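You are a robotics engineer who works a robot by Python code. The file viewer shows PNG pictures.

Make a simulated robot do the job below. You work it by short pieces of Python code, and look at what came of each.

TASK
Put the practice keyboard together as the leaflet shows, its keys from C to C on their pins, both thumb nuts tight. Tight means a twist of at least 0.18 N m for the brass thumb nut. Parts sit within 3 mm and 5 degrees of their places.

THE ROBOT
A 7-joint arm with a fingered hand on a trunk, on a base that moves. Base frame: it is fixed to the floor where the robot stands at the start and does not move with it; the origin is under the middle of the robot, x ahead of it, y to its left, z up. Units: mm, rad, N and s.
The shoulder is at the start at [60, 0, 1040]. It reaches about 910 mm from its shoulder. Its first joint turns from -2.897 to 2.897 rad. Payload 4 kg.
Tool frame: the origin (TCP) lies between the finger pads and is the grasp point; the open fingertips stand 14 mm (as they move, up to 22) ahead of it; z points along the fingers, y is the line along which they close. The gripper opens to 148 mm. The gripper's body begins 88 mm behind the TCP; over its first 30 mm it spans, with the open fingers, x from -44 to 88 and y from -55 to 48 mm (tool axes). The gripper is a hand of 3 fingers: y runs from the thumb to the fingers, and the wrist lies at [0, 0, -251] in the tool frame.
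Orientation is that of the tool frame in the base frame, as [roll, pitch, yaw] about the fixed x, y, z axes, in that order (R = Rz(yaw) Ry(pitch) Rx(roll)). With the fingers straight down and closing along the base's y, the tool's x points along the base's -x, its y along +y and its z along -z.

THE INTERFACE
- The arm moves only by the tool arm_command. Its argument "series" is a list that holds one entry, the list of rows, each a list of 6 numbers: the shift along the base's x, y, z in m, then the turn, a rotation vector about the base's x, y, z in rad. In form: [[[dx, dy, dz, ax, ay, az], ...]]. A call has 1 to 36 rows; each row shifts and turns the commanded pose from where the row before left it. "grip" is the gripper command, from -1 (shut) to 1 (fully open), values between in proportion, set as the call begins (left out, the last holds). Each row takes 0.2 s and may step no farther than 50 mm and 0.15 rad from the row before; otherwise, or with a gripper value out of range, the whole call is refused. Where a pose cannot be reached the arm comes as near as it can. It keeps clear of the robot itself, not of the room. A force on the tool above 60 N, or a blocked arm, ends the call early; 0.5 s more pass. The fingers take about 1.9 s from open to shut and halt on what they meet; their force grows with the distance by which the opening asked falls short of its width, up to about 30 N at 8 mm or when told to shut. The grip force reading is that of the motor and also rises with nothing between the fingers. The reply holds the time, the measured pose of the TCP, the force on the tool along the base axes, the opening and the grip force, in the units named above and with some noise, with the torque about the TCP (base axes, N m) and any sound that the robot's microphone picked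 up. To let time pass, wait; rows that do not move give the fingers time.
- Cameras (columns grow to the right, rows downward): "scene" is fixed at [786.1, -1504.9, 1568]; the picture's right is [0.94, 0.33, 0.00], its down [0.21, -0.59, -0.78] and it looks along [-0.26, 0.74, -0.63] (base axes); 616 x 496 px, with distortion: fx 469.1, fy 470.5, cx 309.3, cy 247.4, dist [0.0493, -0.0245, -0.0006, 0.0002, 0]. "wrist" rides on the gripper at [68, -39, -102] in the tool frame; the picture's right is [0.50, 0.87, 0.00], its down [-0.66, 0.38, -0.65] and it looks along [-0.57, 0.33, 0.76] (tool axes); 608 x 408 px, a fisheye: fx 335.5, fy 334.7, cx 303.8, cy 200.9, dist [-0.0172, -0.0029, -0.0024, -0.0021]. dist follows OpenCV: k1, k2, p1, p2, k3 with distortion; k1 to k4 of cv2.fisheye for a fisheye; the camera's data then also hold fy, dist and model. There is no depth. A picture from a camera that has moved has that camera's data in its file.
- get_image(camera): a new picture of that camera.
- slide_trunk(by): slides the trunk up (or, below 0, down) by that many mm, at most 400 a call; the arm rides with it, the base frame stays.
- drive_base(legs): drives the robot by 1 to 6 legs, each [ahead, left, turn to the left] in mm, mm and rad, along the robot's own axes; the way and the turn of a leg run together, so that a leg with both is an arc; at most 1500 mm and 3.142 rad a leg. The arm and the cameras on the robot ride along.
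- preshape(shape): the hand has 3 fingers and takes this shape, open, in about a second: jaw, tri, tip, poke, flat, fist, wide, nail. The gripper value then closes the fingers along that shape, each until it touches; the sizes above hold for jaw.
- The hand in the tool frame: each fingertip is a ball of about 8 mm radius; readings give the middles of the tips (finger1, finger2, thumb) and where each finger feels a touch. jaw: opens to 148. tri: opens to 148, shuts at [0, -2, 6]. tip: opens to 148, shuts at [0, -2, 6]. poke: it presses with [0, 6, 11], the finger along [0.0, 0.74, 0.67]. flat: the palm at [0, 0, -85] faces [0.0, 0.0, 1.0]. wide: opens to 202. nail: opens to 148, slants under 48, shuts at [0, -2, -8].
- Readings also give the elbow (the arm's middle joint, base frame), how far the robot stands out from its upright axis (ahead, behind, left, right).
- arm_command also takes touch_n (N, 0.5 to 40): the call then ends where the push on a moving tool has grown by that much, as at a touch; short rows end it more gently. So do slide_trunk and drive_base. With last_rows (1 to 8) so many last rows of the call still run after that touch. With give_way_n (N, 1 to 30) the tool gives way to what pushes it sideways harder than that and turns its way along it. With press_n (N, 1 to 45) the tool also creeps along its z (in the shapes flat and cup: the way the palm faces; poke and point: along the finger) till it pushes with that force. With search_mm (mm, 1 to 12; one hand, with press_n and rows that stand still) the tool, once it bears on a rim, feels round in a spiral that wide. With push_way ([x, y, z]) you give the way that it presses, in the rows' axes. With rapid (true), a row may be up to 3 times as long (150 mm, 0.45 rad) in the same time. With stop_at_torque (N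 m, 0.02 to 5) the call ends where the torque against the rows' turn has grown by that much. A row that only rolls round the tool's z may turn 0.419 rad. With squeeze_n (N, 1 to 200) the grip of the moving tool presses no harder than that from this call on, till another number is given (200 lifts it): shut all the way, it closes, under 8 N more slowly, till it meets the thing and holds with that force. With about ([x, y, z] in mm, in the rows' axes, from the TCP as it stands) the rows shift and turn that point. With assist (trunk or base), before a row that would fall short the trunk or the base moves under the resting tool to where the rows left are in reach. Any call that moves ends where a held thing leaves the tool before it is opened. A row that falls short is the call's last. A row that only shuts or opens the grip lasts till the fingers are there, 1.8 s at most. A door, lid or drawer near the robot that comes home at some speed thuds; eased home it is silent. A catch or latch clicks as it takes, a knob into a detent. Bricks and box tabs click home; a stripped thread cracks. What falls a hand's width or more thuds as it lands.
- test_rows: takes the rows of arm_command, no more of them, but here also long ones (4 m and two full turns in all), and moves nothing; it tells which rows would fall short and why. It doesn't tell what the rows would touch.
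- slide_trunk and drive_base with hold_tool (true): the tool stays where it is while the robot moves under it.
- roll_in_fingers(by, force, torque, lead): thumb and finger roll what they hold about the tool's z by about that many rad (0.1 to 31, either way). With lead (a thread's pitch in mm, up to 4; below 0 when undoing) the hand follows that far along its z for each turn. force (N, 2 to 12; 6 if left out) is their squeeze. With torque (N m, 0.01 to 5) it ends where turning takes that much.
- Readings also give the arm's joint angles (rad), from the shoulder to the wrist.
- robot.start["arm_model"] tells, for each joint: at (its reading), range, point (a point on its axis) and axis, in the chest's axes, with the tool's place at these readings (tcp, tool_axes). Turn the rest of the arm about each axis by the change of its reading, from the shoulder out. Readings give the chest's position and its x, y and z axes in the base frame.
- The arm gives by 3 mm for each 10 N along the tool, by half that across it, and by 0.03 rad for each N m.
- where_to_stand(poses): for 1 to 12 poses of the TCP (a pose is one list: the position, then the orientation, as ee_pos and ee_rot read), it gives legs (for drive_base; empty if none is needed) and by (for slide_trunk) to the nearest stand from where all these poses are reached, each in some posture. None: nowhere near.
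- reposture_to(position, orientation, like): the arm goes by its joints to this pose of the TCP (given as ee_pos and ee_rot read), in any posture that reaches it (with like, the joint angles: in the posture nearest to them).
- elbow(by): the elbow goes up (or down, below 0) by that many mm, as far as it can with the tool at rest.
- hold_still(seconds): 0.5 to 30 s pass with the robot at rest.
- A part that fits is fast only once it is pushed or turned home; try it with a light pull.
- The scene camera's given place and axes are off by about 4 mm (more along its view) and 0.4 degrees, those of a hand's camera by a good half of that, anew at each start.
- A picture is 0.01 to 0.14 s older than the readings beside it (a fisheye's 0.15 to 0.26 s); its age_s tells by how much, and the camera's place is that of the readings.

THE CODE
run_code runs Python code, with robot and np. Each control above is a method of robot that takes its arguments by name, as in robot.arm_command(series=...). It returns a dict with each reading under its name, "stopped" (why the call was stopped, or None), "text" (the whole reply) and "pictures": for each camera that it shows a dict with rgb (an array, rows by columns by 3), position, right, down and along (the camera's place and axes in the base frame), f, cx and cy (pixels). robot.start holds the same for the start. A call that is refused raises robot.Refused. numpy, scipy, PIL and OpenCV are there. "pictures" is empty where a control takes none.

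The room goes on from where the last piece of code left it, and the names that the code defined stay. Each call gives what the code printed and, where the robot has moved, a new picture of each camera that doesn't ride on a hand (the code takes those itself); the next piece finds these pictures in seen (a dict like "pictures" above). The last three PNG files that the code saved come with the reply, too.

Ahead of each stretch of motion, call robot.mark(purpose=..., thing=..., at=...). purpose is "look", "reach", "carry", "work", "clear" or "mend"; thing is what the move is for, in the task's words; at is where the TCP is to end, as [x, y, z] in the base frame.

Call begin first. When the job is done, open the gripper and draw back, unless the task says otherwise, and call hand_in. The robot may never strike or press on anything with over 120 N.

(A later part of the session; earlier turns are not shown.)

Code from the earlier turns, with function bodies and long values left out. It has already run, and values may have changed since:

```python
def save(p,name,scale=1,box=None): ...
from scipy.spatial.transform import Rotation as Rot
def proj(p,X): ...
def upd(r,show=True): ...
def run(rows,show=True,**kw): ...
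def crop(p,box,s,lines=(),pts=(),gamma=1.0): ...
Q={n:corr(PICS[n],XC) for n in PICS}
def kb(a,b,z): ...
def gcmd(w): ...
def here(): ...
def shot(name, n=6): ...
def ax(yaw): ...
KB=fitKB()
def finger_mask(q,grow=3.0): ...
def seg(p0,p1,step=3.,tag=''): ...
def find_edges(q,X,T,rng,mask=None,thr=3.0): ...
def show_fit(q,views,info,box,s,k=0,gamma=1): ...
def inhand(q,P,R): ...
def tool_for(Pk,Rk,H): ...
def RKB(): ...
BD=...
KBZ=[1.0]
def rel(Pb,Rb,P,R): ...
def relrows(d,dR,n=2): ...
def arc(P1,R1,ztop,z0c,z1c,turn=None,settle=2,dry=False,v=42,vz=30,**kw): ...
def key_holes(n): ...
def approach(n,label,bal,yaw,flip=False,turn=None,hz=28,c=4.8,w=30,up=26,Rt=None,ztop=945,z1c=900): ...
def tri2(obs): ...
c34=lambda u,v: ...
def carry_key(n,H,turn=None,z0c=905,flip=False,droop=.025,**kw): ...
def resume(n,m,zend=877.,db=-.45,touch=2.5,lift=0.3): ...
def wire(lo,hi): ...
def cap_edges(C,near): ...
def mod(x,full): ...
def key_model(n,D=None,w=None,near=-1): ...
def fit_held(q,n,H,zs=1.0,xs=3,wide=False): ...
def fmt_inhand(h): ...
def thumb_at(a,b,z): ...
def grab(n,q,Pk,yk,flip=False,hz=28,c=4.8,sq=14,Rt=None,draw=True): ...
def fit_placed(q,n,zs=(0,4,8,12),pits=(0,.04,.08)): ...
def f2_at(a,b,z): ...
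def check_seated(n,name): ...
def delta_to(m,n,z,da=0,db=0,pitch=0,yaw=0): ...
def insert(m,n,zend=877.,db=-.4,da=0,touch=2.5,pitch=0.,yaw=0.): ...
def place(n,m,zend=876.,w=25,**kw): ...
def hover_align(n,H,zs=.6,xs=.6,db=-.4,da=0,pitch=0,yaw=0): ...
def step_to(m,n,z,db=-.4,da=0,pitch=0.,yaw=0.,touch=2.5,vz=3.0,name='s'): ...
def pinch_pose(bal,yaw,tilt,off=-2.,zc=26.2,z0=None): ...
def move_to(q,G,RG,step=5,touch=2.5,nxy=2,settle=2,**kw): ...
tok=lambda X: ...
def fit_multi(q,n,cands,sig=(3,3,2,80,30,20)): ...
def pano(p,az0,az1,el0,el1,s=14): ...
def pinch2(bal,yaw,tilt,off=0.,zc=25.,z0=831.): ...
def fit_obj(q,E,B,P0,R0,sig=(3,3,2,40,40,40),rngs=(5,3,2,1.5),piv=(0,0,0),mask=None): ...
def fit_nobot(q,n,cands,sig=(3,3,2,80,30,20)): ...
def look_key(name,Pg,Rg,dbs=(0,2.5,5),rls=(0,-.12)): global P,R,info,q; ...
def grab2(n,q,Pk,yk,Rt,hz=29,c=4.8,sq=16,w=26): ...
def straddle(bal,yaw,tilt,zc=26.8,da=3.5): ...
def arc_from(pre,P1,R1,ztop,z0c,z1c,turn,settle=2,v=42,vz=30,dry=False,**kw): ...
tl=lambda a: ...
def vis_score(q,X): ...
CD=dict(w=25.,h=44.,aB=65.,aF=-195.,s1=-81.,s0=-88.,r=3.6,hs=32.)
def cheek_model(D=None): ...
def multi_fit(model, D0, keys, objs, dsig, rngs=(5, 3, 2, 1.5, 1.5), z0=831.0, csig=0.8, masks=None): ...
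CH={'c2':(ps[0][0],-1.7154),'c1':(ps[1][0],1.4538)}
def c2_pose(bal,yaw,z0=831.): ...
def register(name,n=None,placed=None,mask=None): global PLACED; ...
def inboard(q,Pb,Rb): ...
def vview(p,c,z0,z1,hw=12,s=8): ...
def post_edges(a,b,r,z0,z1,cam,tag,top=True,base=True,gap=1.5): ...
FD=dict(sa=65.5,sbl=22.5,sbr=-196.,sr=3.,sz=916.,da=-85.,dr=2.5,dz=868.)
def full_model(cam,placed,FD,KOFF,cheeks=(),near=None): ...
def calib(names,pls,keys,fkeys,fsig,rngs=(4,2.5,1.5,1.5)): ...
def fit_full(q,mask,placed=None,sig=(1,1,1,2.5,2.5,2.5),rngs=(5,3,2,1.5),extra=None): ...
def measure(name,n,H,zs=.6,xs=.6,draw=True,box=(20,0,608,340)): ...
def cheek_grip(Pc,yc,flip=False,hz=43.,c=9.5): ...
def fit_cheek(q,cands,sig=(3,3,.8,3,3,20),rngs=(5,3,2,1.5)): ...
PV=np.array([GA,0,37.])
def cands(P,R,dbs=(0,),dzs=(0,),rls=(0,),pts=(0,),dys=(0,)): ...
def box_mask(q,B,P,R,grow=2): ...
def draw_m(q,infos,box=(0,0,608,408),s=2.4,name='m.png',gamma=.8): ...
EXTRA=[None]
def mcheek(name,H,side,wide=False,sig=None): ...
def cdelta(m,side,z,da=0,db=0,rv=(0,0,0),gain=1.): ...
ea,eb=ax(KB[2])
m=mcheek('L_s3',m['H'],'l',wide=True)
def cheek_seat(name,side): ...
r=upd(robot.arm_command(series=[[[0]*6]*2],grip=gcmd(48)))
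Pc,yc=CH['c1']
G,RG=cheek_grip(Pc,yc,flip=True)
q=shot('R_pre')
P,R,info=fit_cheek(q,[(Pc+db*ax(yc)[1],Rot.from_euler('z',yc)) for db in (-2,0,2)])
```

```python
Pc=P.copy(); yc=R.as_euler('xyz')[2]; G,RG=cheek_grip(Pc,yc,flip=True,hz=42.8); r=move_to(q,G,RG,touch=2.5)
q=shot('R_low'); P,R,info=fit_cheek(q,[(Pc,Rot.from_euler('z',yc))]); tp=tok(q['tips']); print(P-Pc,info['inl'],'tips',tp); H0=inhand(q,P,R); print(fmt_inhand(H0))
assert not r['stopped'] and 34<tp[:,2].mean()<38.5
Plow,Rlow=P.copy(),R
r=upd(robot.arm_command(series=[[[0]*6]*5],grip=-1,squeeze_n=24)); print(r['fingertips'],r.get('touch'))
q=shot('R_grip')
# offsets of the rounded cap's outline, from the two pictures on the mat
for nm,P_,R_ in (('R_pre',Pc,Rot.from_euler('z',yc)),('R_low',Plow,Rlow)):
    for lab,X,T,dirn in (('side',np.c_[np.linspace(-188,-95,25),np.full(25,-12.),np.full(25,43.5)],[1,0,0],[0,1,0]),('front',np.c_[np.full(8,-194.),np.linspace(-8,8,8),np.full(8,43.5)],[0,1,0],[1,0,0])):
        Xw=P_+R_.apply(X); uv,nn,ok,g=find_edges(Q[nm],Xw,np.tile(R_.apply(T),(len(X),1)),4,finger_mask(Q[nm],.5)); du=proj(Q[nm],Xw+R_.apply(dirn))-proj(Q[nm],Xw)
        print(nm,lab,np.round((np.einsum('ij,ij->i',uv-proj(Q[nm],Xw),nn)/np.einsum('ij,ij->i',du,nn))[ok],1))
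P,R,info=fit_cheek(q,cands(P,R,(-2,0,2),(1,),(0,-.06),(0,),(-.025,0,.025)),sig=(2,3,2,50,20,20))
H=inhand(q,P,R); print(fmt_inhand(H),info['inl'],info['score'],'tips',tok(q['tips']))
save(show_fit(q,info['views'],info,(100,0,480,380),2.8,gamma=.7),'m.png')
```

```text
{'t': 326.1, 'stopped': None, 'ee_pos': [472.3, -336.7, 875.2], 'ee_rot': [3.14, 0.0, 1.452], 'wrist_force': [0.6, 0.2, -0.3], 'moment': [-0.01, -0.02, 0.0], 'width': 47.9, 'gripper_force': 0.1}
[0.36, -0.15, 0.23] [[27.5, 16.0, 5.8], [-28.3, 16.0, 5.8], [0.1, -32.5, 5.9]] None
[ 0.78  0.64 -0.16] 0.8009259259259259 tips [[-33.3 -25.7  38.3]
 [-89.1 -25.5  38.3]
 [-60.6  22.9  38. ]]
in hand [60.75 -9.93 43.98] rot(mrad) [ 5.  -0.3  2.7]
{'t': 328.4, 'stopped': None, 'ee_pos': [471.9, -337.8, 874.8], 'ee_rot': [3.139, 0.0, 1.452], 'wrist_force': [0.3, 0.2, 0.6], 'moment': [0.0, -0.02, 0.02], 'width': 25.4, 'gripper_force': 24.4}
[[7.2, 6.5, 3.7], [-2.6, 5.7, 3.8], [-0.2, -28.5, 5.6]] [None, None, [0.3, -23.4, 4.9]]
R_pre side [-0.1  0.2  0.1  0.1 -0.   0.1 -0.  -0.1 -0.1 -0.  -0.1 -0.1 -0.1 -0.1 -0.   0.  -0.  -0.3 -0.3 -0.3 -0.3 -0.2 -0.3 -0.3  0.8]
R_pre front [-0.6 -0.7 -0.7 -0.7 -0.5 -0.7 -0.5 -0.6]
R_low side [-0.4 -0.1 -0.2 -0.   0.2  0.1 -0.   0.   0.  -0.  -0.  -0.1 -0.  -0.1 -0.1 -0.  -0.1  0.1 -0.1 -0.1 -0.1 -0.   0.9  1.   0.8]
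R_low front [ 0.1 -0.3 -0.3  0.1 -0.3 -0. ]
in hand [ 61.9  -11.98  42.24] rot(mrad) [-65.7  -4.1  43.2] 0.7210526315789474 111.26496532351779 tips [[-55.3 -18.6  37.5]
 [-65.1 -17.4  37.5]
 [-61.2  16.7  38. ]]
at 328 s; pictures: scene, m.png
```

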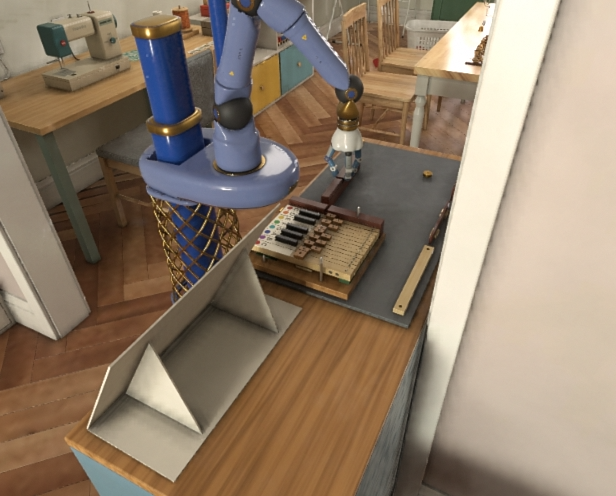

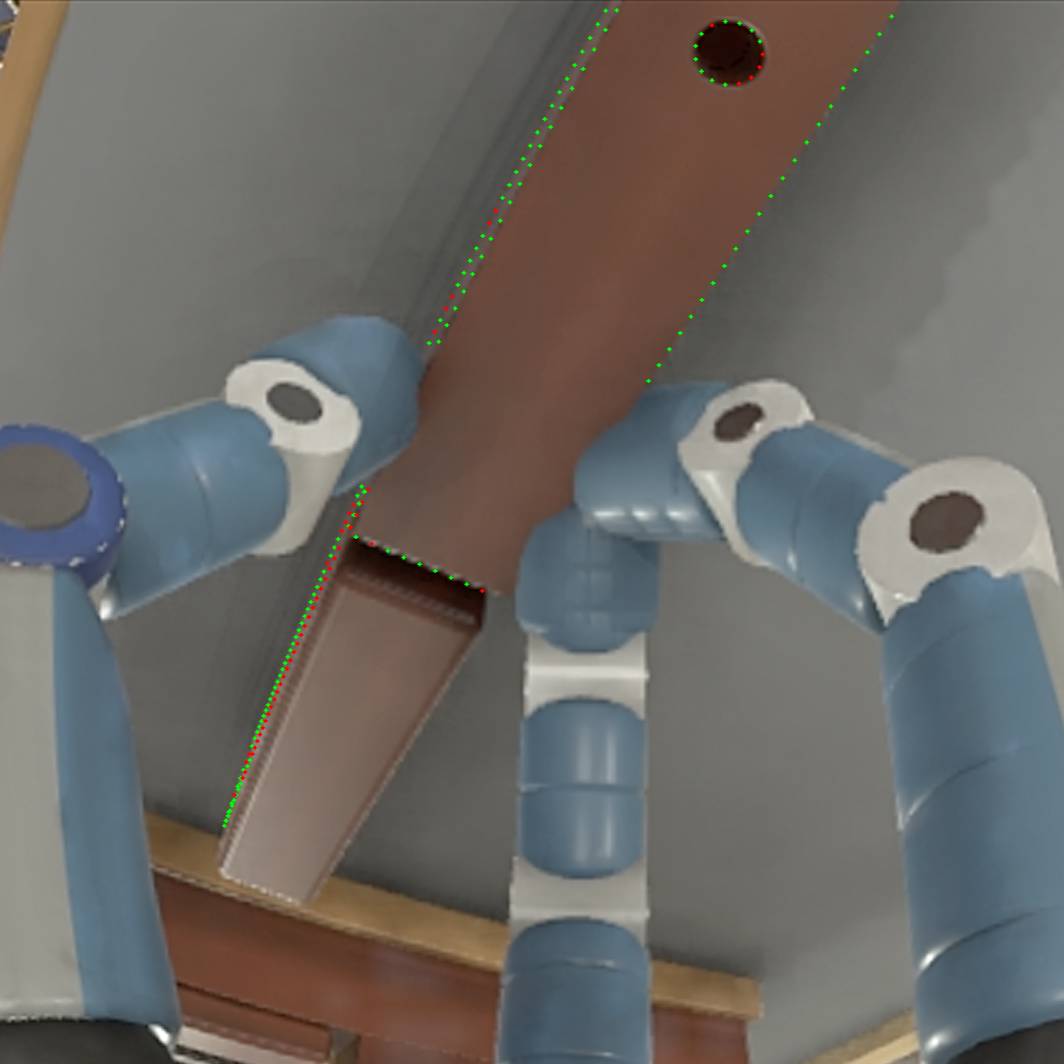

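```python
_cm=cheek_model
def cheek_flip(D=None):
    E,B=_cm(D); E=[e for e in E if e[3] not in('seam','vf')]
    return E+[seg((-188,-12.05,43.5),(-98,-12.05,43.5),tag='cap'),seg((-194.3,-8,43.5),(-194.3,8,43.5),tag='end')],B
cheek_model=cheek_flip; CD['r']=3.7
P,R,info=fit_cheek(q,cands(P,R,(0,),(0,),(0,-.03,.03),(0,),(0,)),sig=(2,3,2,50,20,20))
H=inhand(q,P,R); print(fmt_inhand(H),info['inl'],info['score'],info['tags'],info['sd'])
Pt,Rt=tool_for(kb(FD['sa'],FD['sbr'],926+KBZ[0]),RKB(),H)
robot.mark(purpose='carry',thing='the right cheek',at=(Pt-[0,0,64]).tolist())
arc(Pt,Rt,984,966,976,-1.58,v=36,settle=4)
m=mcheek('R_hov',H,'r',wide=True)
```

```text
in hand [ 61.92 -10.61  42.36] rot(mrad) [-98.4  -4.5  48.3] 0.8707865168539326 133.7978305499274 {'h1': (10, 15), 'cap': (36, 36), 'bot': (56, 64), 'btnend': (5, 9), 'end': (5, 5), 'top': (41, 45), 'vs': (2, 4)} [0.1  0.04 0.21 1.88 2.23 0.59]
{'t': 333.5, 'stopped': None, 'ee_pos': [476.8, -772.0, 970.0], 'ee_rot': [-3.048, 0.011, -0.162], 'wrist_force': [0.3, 0.3, -2.2], 'moment': [0.01, 0.0, 0.0], 'width': 25.5, 'gripper_force': 24.2}
rows 25 err [-1.22 -0.02  1.53] [-2.8  4.4  6. ] j [1.021, 0.672, 0.391, 1.241, -0.176, 1.337, 0.967] tips [[7.2, 6.5, 3.7], [-2.6, 5.7, 3.8], [-0.2, -28.5, 5.6]] [None, None, [0.6, -24.0, 4.6]]
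in hand [ 62.21 -12.54  42.  ] rot(mrad) [-41.4 -17.5  46.9] inl 0.71/176 sd [0.12 0.05 0.19 2.37 1.84 0.81] board 0.77/500 [-0.71 -0.64  0.09  1.84 -0.12 -0.83]
 stud hole [ -0.43   2.4  927.71] dowel hole [ -0.25   1.75 926.17] rot [ 51.57 -10.14   4.59]
at 334 s; pictures: scene, m.png
```

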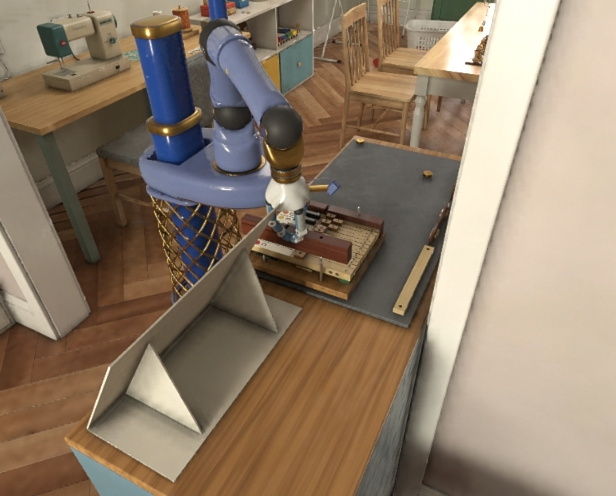

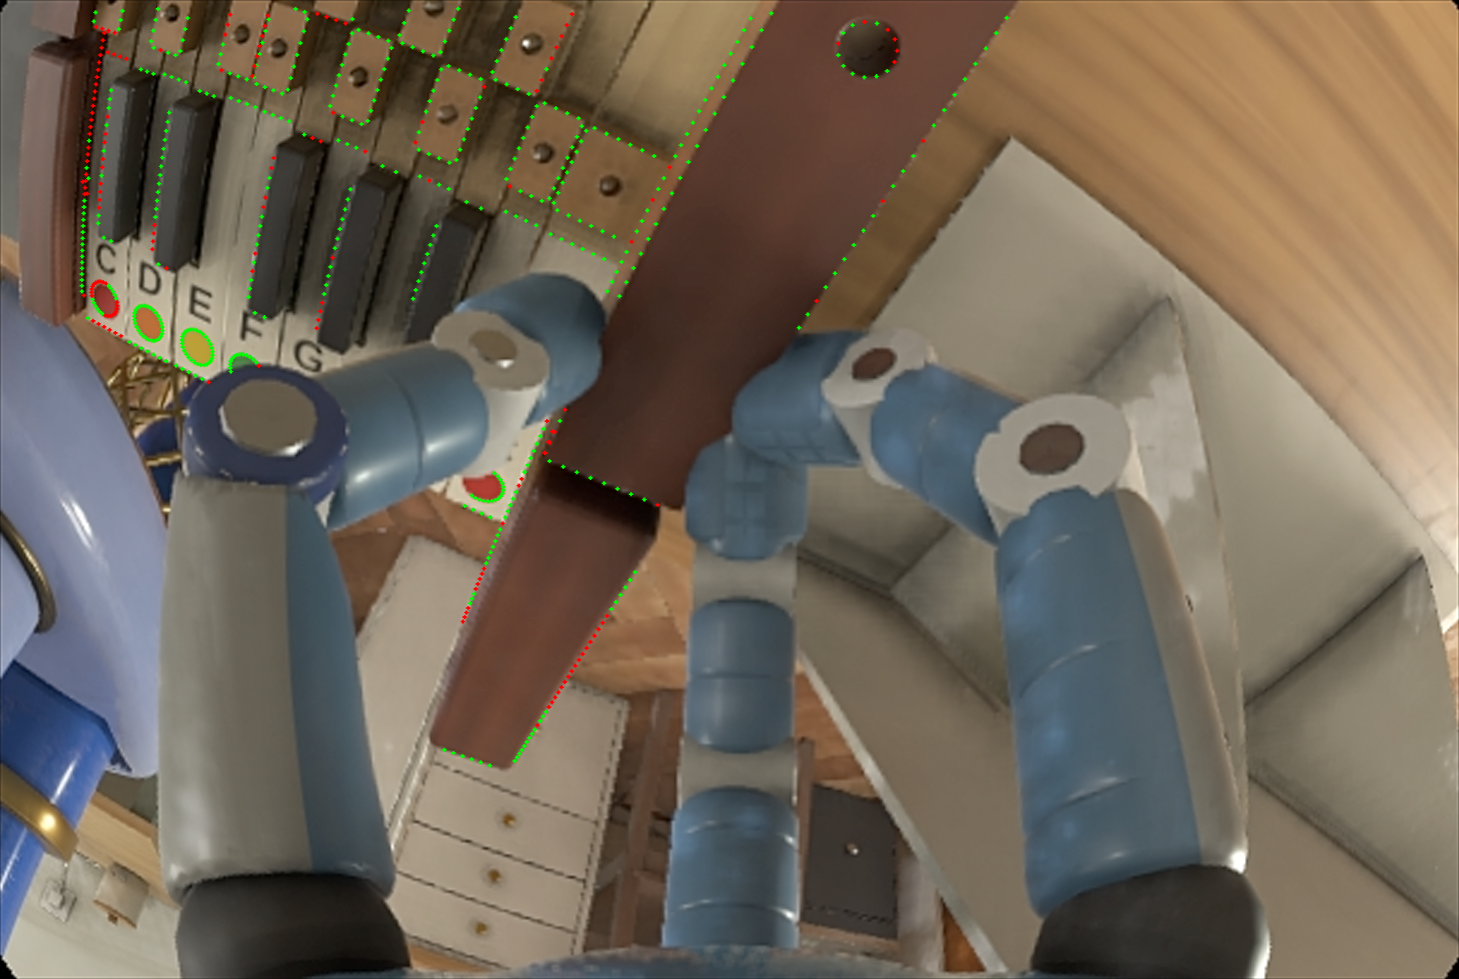

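```python
save(np.hstack([crop(Q[n],(240,0,400,140),4.7,gamma=.6) for n in ('R_grip','R_hov')]),'a.png')
save(np.hstack([crop(Q[n],(160,160,300,330),5,gamma=.6) for n in ('R_grip','R_hov')]),'b.png')
q=Q['R_hov']; P0=q['P']+q['R'].apply(H[0]); R0=q['R']*H[1]
for rl in (-.04,-.02,0,.02,.04,.06):
    P,R,ik=fit_cheek(q,cands(P0,R0,(0,),(0,),(rl,),(0,-.015),(0,)),sig=(2,3,2,15,40,30),rngs=(3,2,1.5,1.5)); print(rl,fmt_inhand(inhand(q,P,R)),'%.2f %.0f'%(ik['inl'],ik['score']),ik['tags'])
```

```text
-0.04 in hand [61.87 -8.18 43.25] rot(mrad) [-134.7  -11.    42. ] 0.69 61 {'h1': (9, 13), 'cap': (24, 36), 'btnend': (1, 5), 'end': (4, 5), 'top': (35, 46), 'vs': (1, 3)}
-0.02 in hand [62.08 -9.74 42.67] rot(mrad) [-102.8  -14.7   48. ] 0.66 108 {'h1': (7, 13), 'cap': (4, 36), 'bot': (58, 65), 'btnend': (2, 8), 'end': (5, 6), 'top': (41, 47), 'vs': (2, 4)}
0 in hand [62.06 -9.75 42.69] rot(mrad) [-102.4  -14.7   48.1] 0.67 109 {'h1': (9, 13), 'cap': (4, 36), 'bot': (58, 65), 'btnend': (2, 8), 'end': (4, 6), 'top': (41, 47), 'vs': (2, 4)}
0.02 in hand [ 62.2  -12.34  42.04] rot(mrad) [-45.9 -17.2  46. ] 0.64 100 {'h1': (9, 15), 'cap': (21, 36), 'bot': (32, 61), 'btnend': (8, 9), 'end': (6, 6), 'top': (37, 46), 'vs': (0, 3)}
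0.04 in hand [ 62.21 -12.48  42.01] rot(mrad) [-42.9 -17.4  46.6] 0.67 102 {'h1': (9, 15), 'cap': (19, 36), 'bot': (38, 61), 'btnend': (8, 9), 'end': (6, 6), 'top': (38, 46), 'vs': (0, 3)}
0.06 in hand [ 62.21 -12.56  42.  ] rot(mrad) [-40.9 -17.5  47. ] 0.70 106 {'h1': (9, 15), 'cap': (15, 36), 'bot': (46, 61), 'btnend': (8, 9), 'end': (6, 6), 'top': (40, 46), 'vs': (0, 3)}
at 334 s; pictures: a.png, b.png
```

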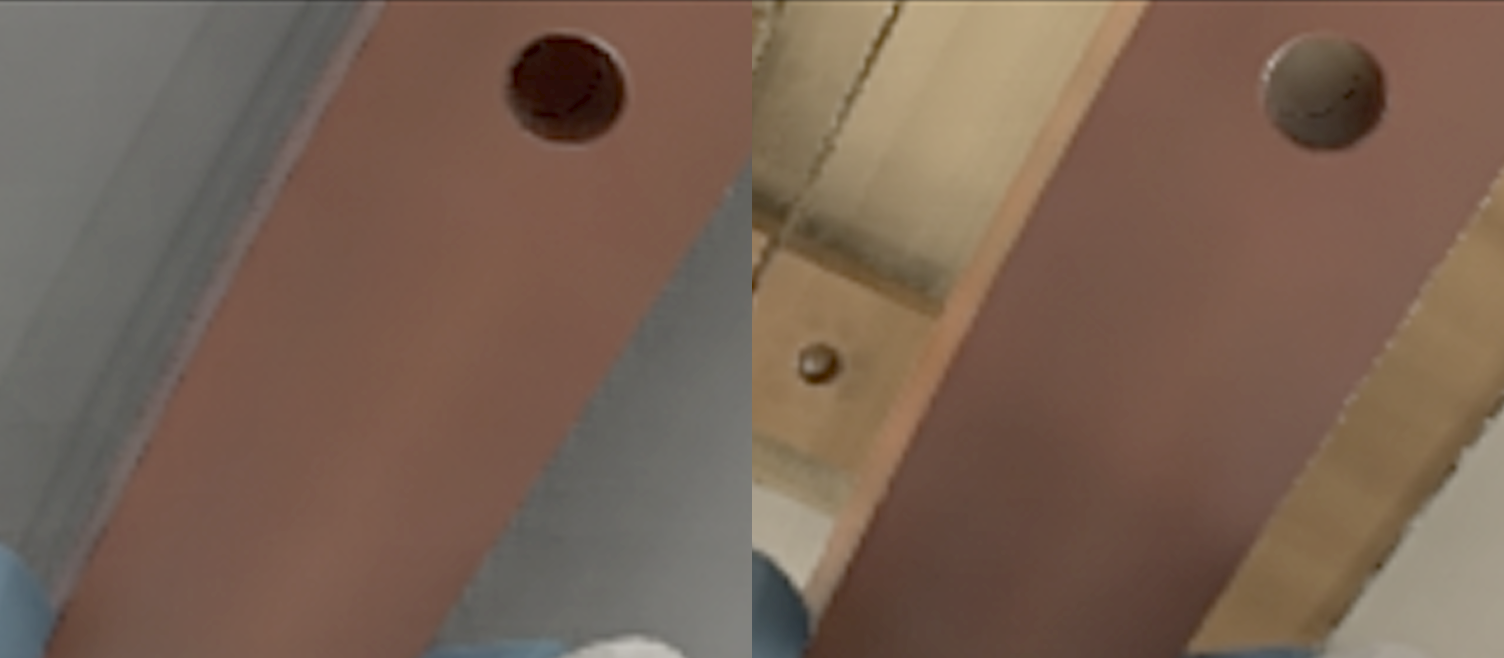

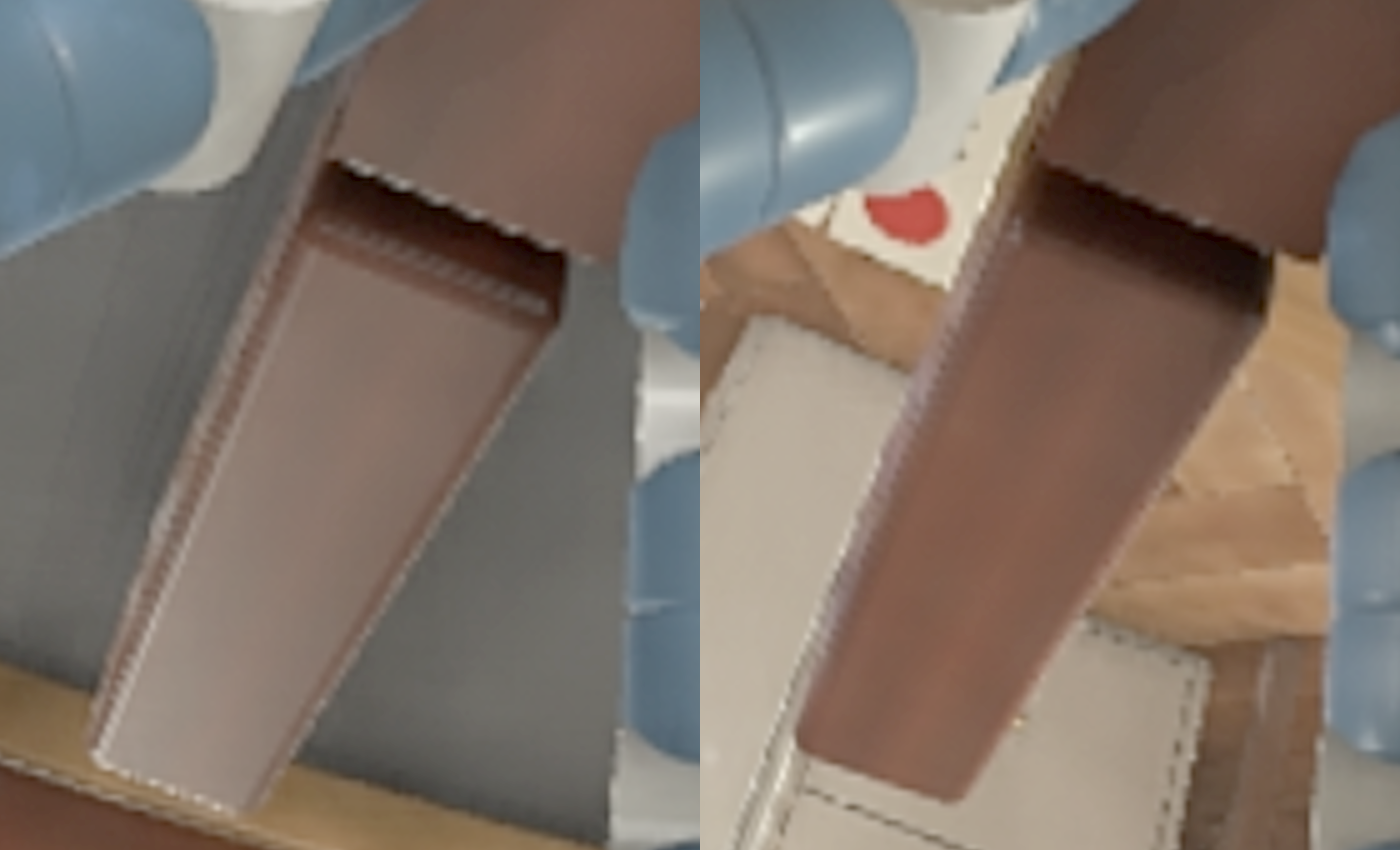

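```python
q=Q['R_hov']; qb=inboard(q,m['Pb'],m['Rb']); print('cam in board',qb['position'])
def row_x(qq,X,y):
    uv=proj(qq,X); i=np.argsort(uv[:,1]); return np.interp(y,uv[i,1],uv[i,0])
hyp={}
for rl in (0,.06):
    P,R,ik=fit_cheek(q,cands(P0,R0,(0,),(0,),(rl,),(0,-.015),(0,)),sig=(2,3,2,15,40,30),rngs=(3,2,1.5,1.5)); hyp[rl]=(P,R)
A=np.linspace(-190,60,200)
for y in (10,40,100,185,215,240):
    s='y=%d C2 edge %.1f'%(y,row_x(qb,np.c_[np.linspace(-130,130,200),np.full(200,-169.2-.6-11.18),np.full(200,878.5)],y))
    for rl,(P,R) in hyp.items():
        s+=' | top %.1f bot %.1f'%tuple(row_x(q,P+R.apply(np.c_[A,np.full(200,12.5),np.full(200,z)]),y) for z in (44,0))
    print(s); x0=int(row_x(q,P+R.apply(np.c_[A,np.full(200,12.5),np.full(200,44)]),y))
    print('   ',[(x,tuple(int(v) for v in q['rgb'][y,x])) for x in range(x0-11,x0+3)])
```

```text
cam in board [  72.3  -182.09 1074.11]
y=10 C2 edge 311.7 | top 318.0 bot 318.0 | top 318.0 bot 310.6
    [(307, (139, 112, 73)), (308, (140, 112, 73)), (309, (142, 113, 75)), (310, (134, 103, 66)), (311, (128, 93, 58)), (312, (127, 90, 55)), (313, (134, 94, 59)), (314, (135, 93, 59)), (315, (134, 92, 58)), (316, (133, 93, 61)), (317, (130, 92, 63)), (318, (98, 62, 40)), (319, (82, 48, 30)), (320, (77, 44, 30))]
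y=40 C2 edge 294.8 | top 301.1 bot 301.1 | top 301.1 bot 294.0
    [(290, (124, 100, 65)), (291, (125, 102, 66)), (292, (126, 101, 66)), (293, (128, 99, 64)), (294, (122, 86, 53)), (295, (122, 82, 50)), (296, (126, 83, 51)), (297, (128, 84, 52)), (298, (127, 85, 53)), (299, (124, 84, 54)), (300, (115, 78, 51)), (301, (94, 61, 39)), (302, (78, 47, 30)), (303, (72, 42, 30))]
y=100 C2 edge 263.2 | top 269.4 bot 269.4 | top 269.2 bot 262.8
    [(258, (91, 70, 46)), (259, (94, 72, 47)), (260, (95, 70, 44)), (261, (96, 70, 42)), (262, (100, 70, 43)), (263, (101, 69, 42)), (264, (105, 70, 43)), (265, (109, 72, 46)), (266, (110, 73, 47)), (267, (107, 70, 45)), (268, (104, 69, 46)), (269, (96, 64, 46)), (270, (72, 44, 29)), (271, (57, 32, 21))]
y=185 C2 edge 222.8 | top 228.5 bot 228.5 | top 228.2 bot 223.0
    [(217, (183, 170, 141)), (218, (182, 169, 140)), (219, (182, 169, 140)), (220, (182, 169, 140)), (221, (183, 170, 143)), (222, (171, 159, 132)), (223, (129, 116, 90)), (224, (92, 76, 52)), (225, (79, 59, 37)), (226, (84, 61, 42)), (227, (56, 32, 17)), (228, (53, 30, 16)), (229, (60, 36, 25)), (230, (52, 28, 18))]
y=215 C2 edge 209.7 | top 215.2 bot 215.2 | top 214.8 bot 210.1
    [(203, (124, 100, 70)), (204, (149, 129, 99)), (205, (186, 169, 140)), (206, (193, 177, 148)), (207, (195, 180, 150)), (208, (198, 184, 153)), (209, (212, 196, 167)), (210, (164, 145, 120)), (211, (127, 104, 85)), (212, (115, 90, 76)), (213, (109, 83, 72)), (214, (106, 82, 71)), (215, (99, 75, 65)), (216, (73, 50, 41))]
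y=240 C2 edge 209.1 | top 204.5 bot 204.5 | top 204.0 bot 199.7
    [(193, (146, 129, 108)), (194, (144, 126, 106)), (195, (141, 125, 104)), (196, (142, 125, 105)), (197, (142, 125, 105)), (198, (141, 124, 104)), (199, (141, 124, 106)), (200, (146, 129, 116)), (201, (122, 102, 95)), (202, (106, 85, 81)), (203, (102, 81, 77)), (204, (110, 88, 83)), (205, (94, 70, 63)), (206, (84, 57, 50))]
at 334 s; pictures: none, as the robot has not moved
```

```python
SG=(.7,2,.7,8,20,20)
d,dR=cdelta(m,'r',919); r=run(relrows(d,dR,4)+[[0]*6]*4,touch_n=4); print(r.get('mean force'))
m=mcheek('R_hov2',m['H'],'r',sig=SG); print(m['ik']['tags'])
```

```text
{'t': 335.3, 'stopped': None, 'ee_pos': [480.2, -770.8, 961.4], 'ee_rot': [-3.097, 0.011, -0.17], 'wrist_force': [-0.7, 0.1, -2.0], 'moment': [-0.04, -0.01, 0.02], 'width': 25.5, 'gripper_force': 24.2}
[-0.1, -0.38, -1.91]
in hand [ 62.25 -12.65  41.96] rot(mrad) [-38.8 -17.8  45.7] inl 0.73/175 sd [0.11 0.05 0.18 1.83 1.89 0.74] board 0.74/521 [-0.2   0.96  0.41 -0.26 -1.13 -0.02]
 stud hole [  1.07   0.1  917.84] dowel hole [  1.24   0.66 916.9 ] rot [ 7.23 -6.29 -3.71]
{'h1': (10, 15), 'cap': (25, 36), 'bot': (39, 61), 'btnend': (9, 9), 'end': (5, 5), 'top': (40, 46), 'vs': (0, 3)}
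at 335 s; pictures: scene, m.png
```

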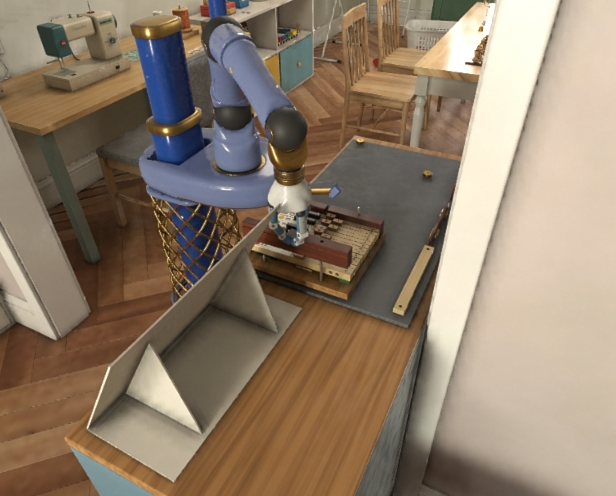

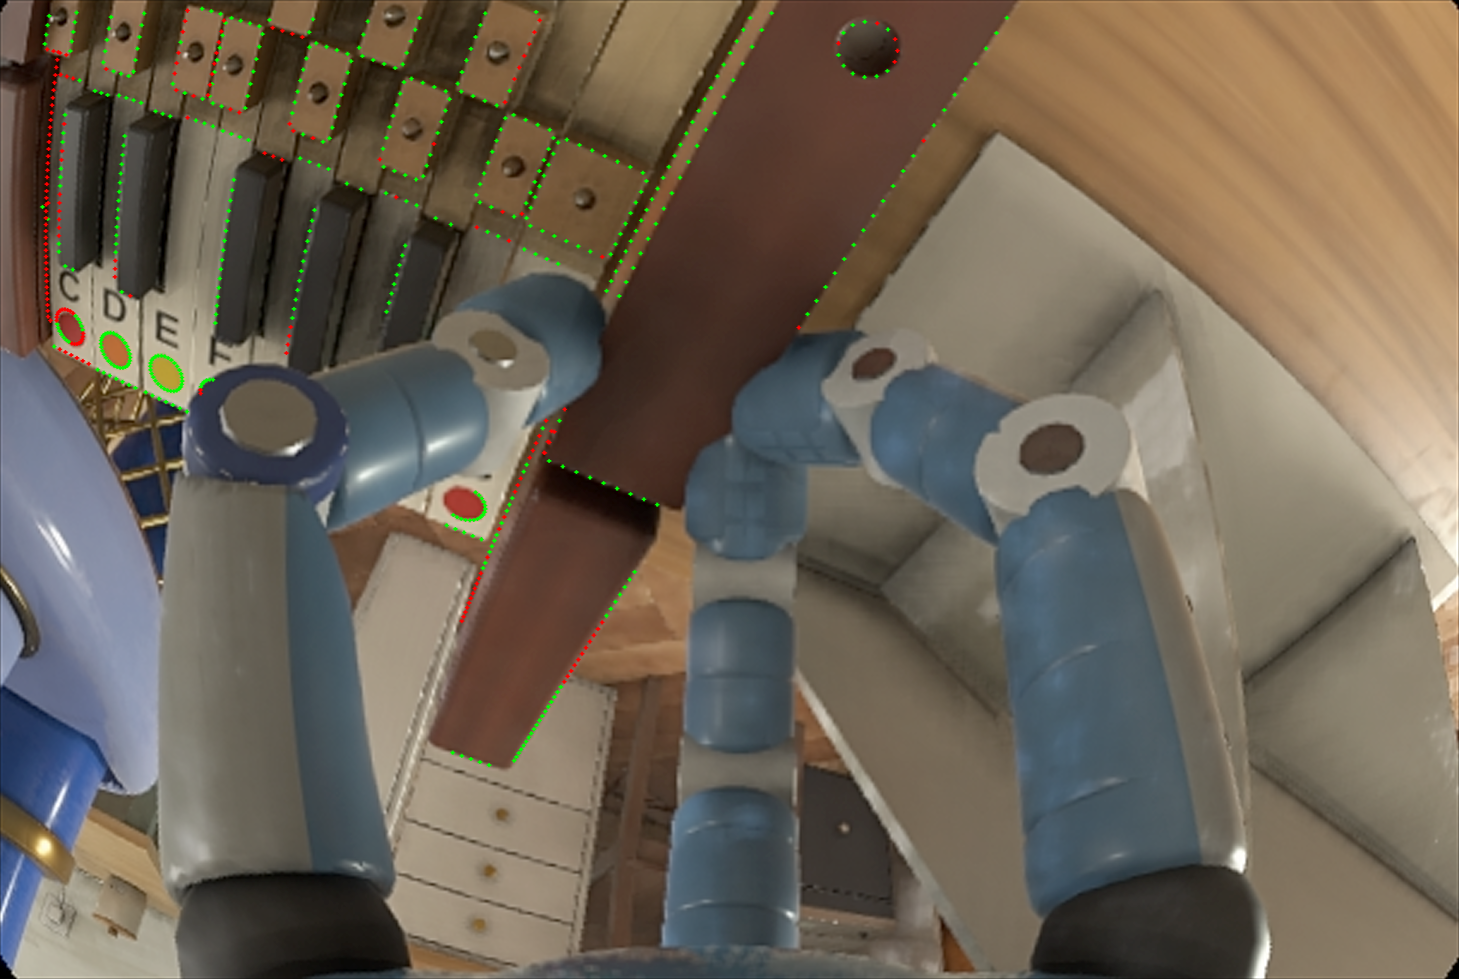

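```python
r=run(relrows(-.8*ea-.1*eb,Rot.identity(),1)+[[0]*6]+[[0,0,-.002,0,0,0]]*3+[[0]*6]*2,touch_n=2); print(r.get('mean force'),r.get('touch'))
m=mcheek('R_s1',m['H'],'r',sig=(.7,2,.7,8,30,20))
```

```text
{'t': 336.8, 'stopped': "stopped in row 5: the force on the tool changed by as much as was asked; the commanded pose now lies on the row's line, as far along as the tool got", 'ee_pos': [479.8, -773.0, 958.9], 'ee_rot': [-3.097, 0.011, -0.17], 'wrist_force': [-1.7, -0.3, 0.1], 'moment': [-0.02, -0.02, 0.01], 'width': 25.5, 'gripper_force': 24.4}
STOPPED stopped in row 5: the force on the tool changed by as much as was asked; the commanded pose now lies on the row's line, as far along as the tool got
None [None, None, [-0.6, -24.3, 4.8]]
in hand [ 62.4  -12.4   41.43] rot(mrad) [-36.6 -26.3  39.8] inl 0.71/173 sd [0.11 0.05 0.17 1.78 1.86 0.75] board 0.73/522 [-0.11 -0.    0.38 -1.43 -0.96 -0.98]
 stud hole [  0.39  -0.51 916.54] dowel hole [  0.59   0.98 914.27] rot [  9.3  -15.09  -9.78]
at 337 s; pictures: scene, m.png
```

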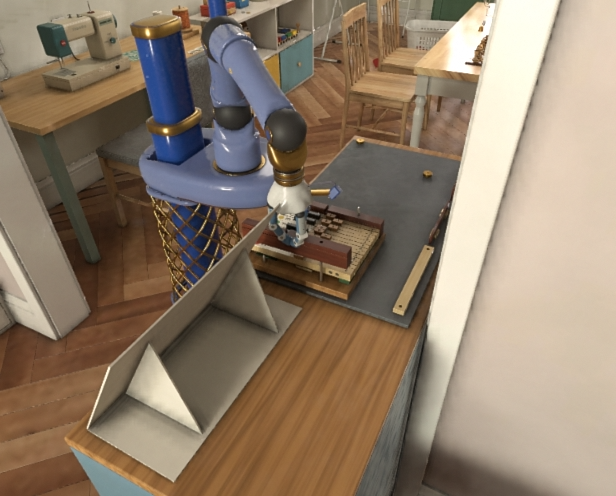

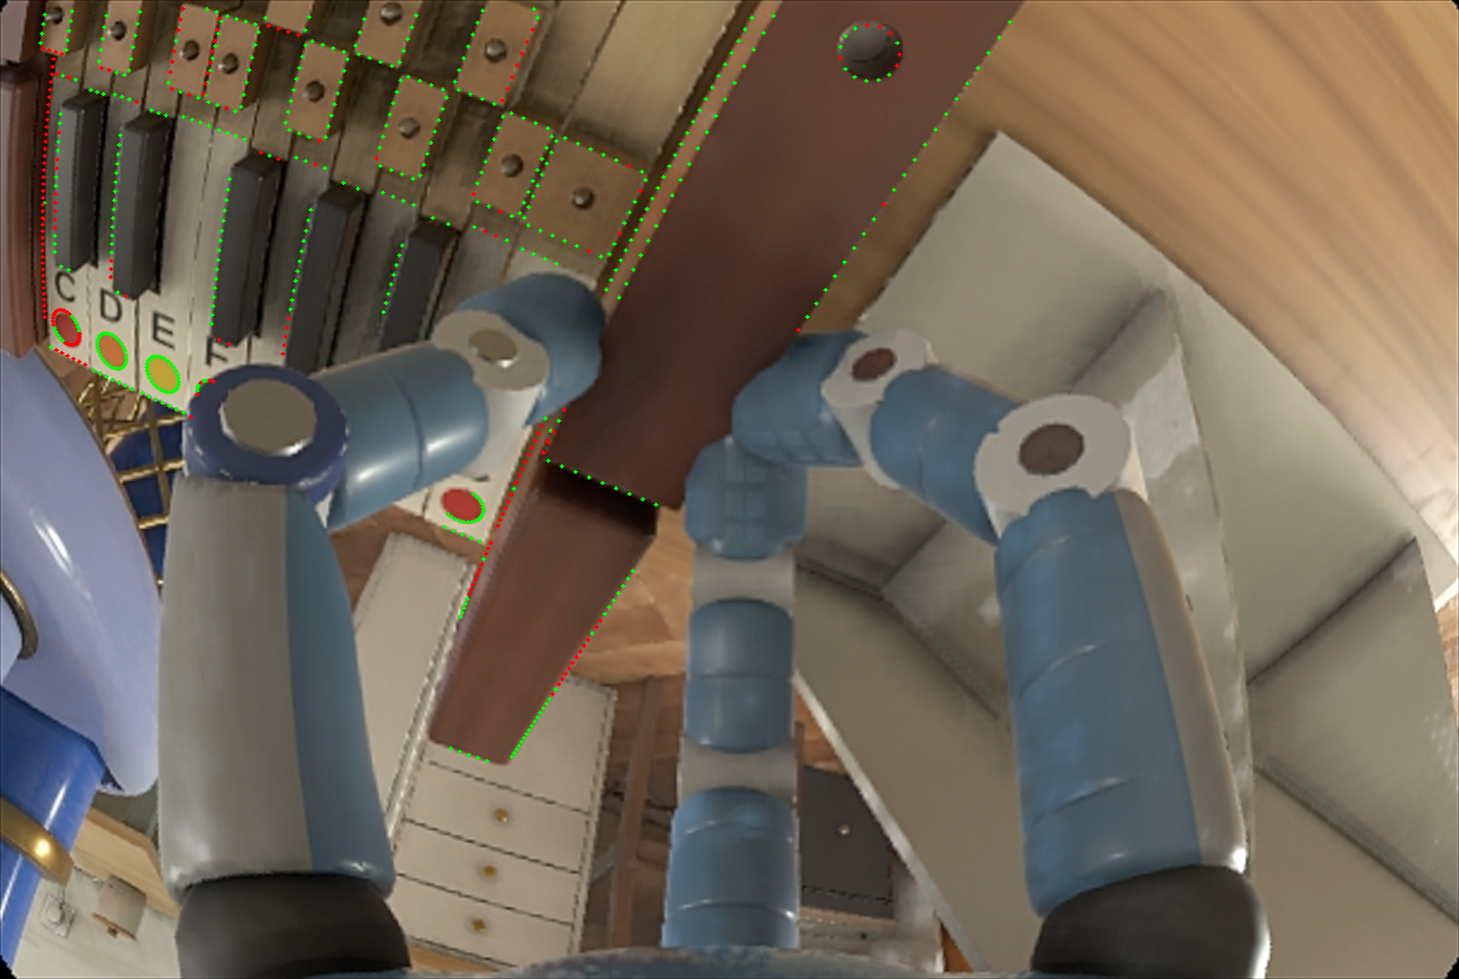

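```python
ims=[]
for nm in ('R_hov','R_hov2','R_s1'):
    mm=mcheek(nm,m['H'],'r',sig=(.7,2,.7,8,30,20)); q=mm['q']; t=np.linspace(0,2*np.pi,40); ring=lambda r,z:np.c_[r*np.cos(t),r*np.sin(t),np.full(40,z)]
    top=proj(q,mm['P']+mm['R'].apply(ring(3.7,44))); bot=proj(q,mm['P']+mm['R'].apply(ring(3.7,0))); st=proj(q,mm['Pb']+mm['Rb'].apply(ring(3,916-860)+[FD['sa'],FD['sbr'],0]))
    ims.append(np.vstack([crop(q,(330,0,385,45),9,gamma=.6),crop(q,(330,0,385,45),9,gamma=.6,pts=[(top,(0,255,0)),(bot,(0,255,255)),(st,(255,0,0))])]))
save(np.hstack(ims),'a.png')
```

```text
in hand [ 62.21 -12.58  42.  ] rot(mrad) [-40.5 -17.6  47.1] inl 0.72/176 sd [0.12 0.05 0.18 2.15 1.82 0.81] board 0.77/500 [-0.71 -0.64  0.09  1.84 -0.12 -0.83]
 stud hole [ -0.43   2.43 927.71] dowel hole [ -0.26   1.75 926.16] rot [ 52.41 -10.2    4.79]
in hand [ 62.24 -12.67  41.97] rot(mrad) [-38.4 -17.7  45.8] inl 0.73/175 sd [0.12 0.05 0.18 1.81 1.89 0.75] board 0.74/521 [-0.2   0.96  0.41 -0.26 -1.13 -0.02]
 stud hole [  1.06   0.11 917.83] dowel hole [  1.23   0.66 916.89] rot [ 7.64 -6.22 -3.64]
in hand [ 62.39 -12.4   41.44] rot(mrad) [-36.5 -26.3  39.7] inl 0.71/173 sd [0.11 0.05 0.17 1.77 1.87 0.75] board 0.73/522 [-0.11 -0.    0.38 -1.43 -0.96 -0.98]
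 stud hole [  0.38  -0.5  916.53] dowel hole [  0.58   0.99 914.27] rot [  9.44 -15.01  -9.86]
at 337 s; pictures: m.png, a.png
```

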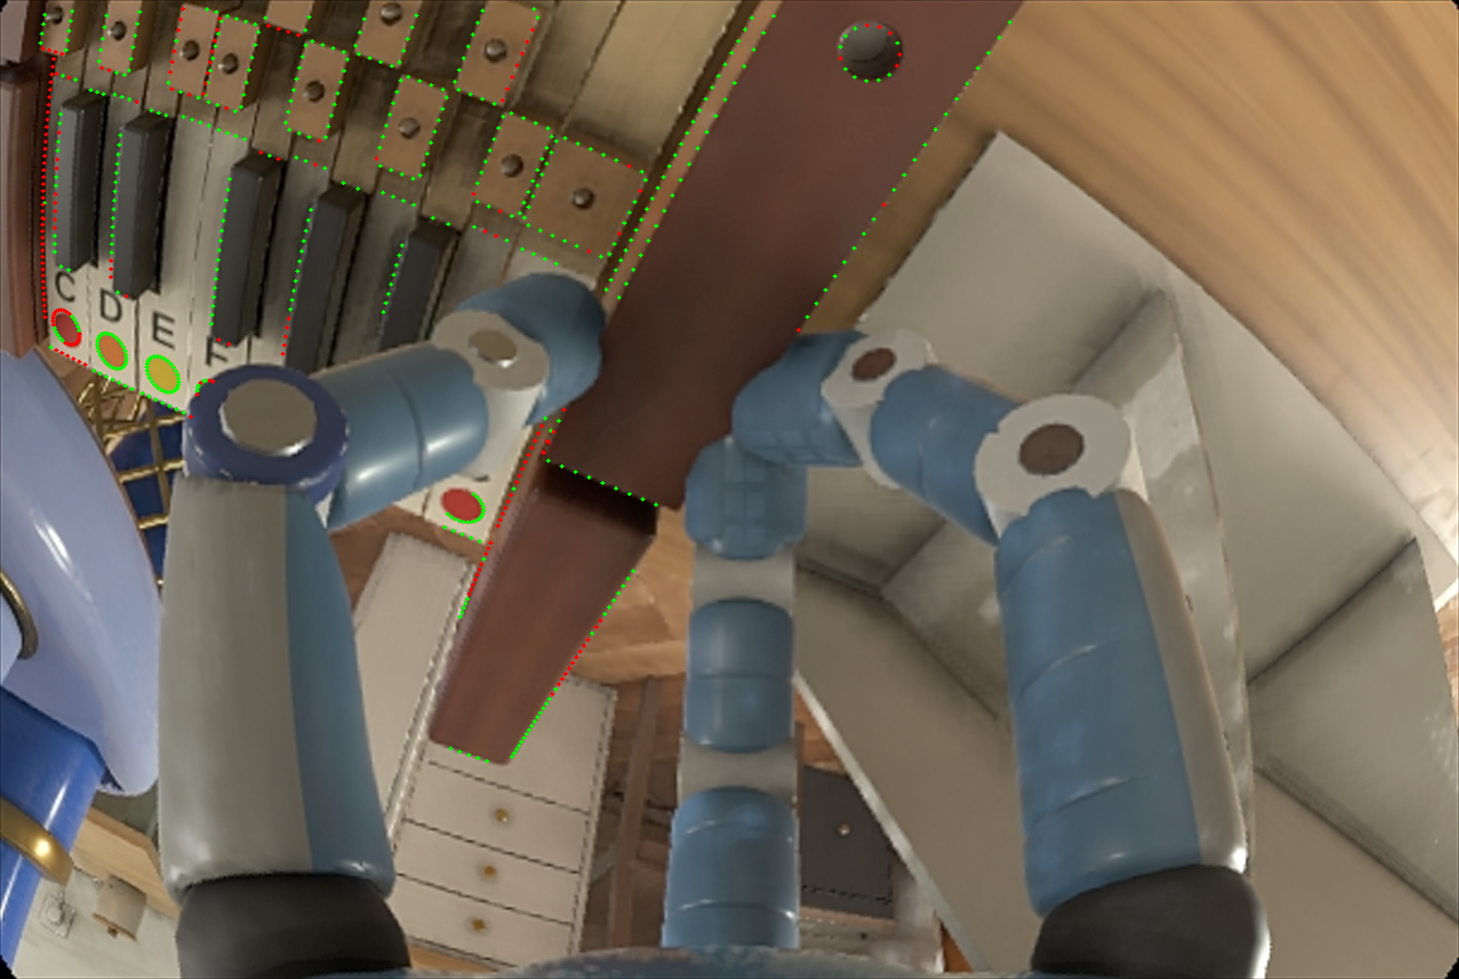

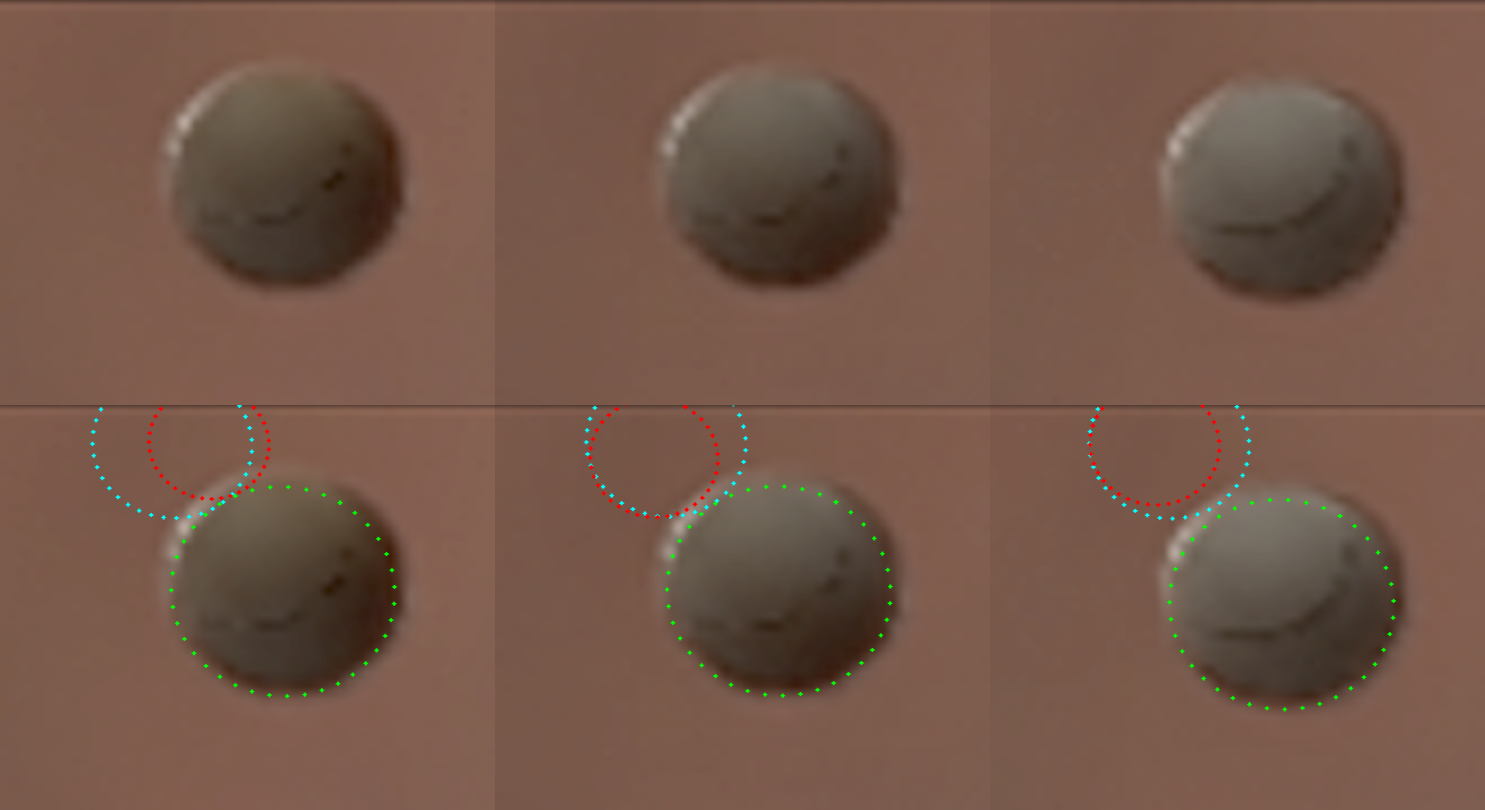

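```python
r=upd(robot.hold_still(seconds=.8)); F=np.array(r['mean force']); print('kb force',Rot.from_euler('z',-KB[2]).apply(F),r['text'][:400])
```

```text
{'t': 337.6, 'stopped': None, 'ee_pos': [479.9, -773.0, 959.0], 'ee_rot': [-3.097, 0.011, -0.17], 'wrist_force': [-1.4, -0.1, -1.0], 'moment': [-0.02, -0.02, -0.02], 'width': 25.5, 'gripper_force': 24.1}
kb force [-1.64 -0.07 -0.62] t: 337.6
ee_pos: [479.9, -773.0, 959.0]
ee_rot: [-3.097, 0.011, -0.17]
wrist_force: [-1.4, -0.1, -1.0]
mean force: [-1.64, 0.13, -0.62]
moment: [-0.02, -0.02, -0.02]
width: 25.5
gripper_force: 24.1
shape: jaw
fingertips: [[7.2, 6.5, 3.7], [-2.6, 5.7, 3.8], [-0.2, -28.5, 5.6]]
touch: [-, -, [-0.2, -23.5, 4.6]]
joint angles: [1.002, 0.654, 0.372, 1.299, -0.202, 1.265, 0.997]
elbow: [251.5, -565.9, 1
at 338 s; pictures: scene
```

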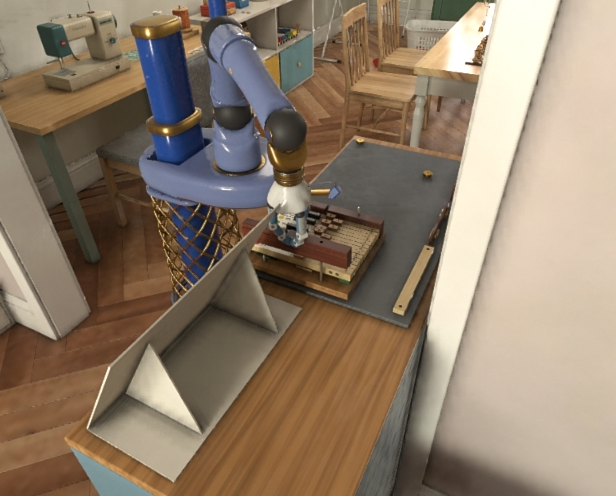

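```python
r=run(relrows(-1.0*ea-.1*eb,Rot.identity(),1)+[[0]*6]+[[0,0,-.002,0,0,0]]*3+[[0]*6]*2,touch_n=3); print(r.get('mean force'),r.get('touch'))
m=mcheek('R_s2',m['H'],'r',sig=(.7,2,.7,8,30,20))
```

```text
{'t': 339.2, 'stopped': "stopped in row 5: the force on the tool changed by as much as was asked; the commanded pose now lies on the row's line, as far along as the tool got", 'ee_pos': [477.1, -771.3, 957.4], 'ee_rot': [-3.097, 0.011, -0.17], 'wrist_force': [0.7, 0.8, -2.0], 'moment': [0.02, 0.02, 0.02], 'width': 25.5, 'gripper_force': 23.9}
STOPPED stopped in row 5: the force on the tool changed by as much as was asked; the commanded pose now lies on the row's line, as far along as the tool got
None [None, None, [-0.6, -23.9, 4.8]]
in hand [ 62.75 -12.81  40.99] rot(mrad) [-34.7 -35.2  44.3] inl 0.70/175 sd [0.14 0.05 0.19 1.8  1.78 0.79] board 0.74/520 [-0.41  0.33  0.65 -1.34  0.64  0.11]
 stud hole [ -0.23  -0.76 914.55] dowel hole [ -0.02   0.11 910.86] rot [ 11.66 -24.55  -5.64]
at 339 s; pictures: scene, m.png
```

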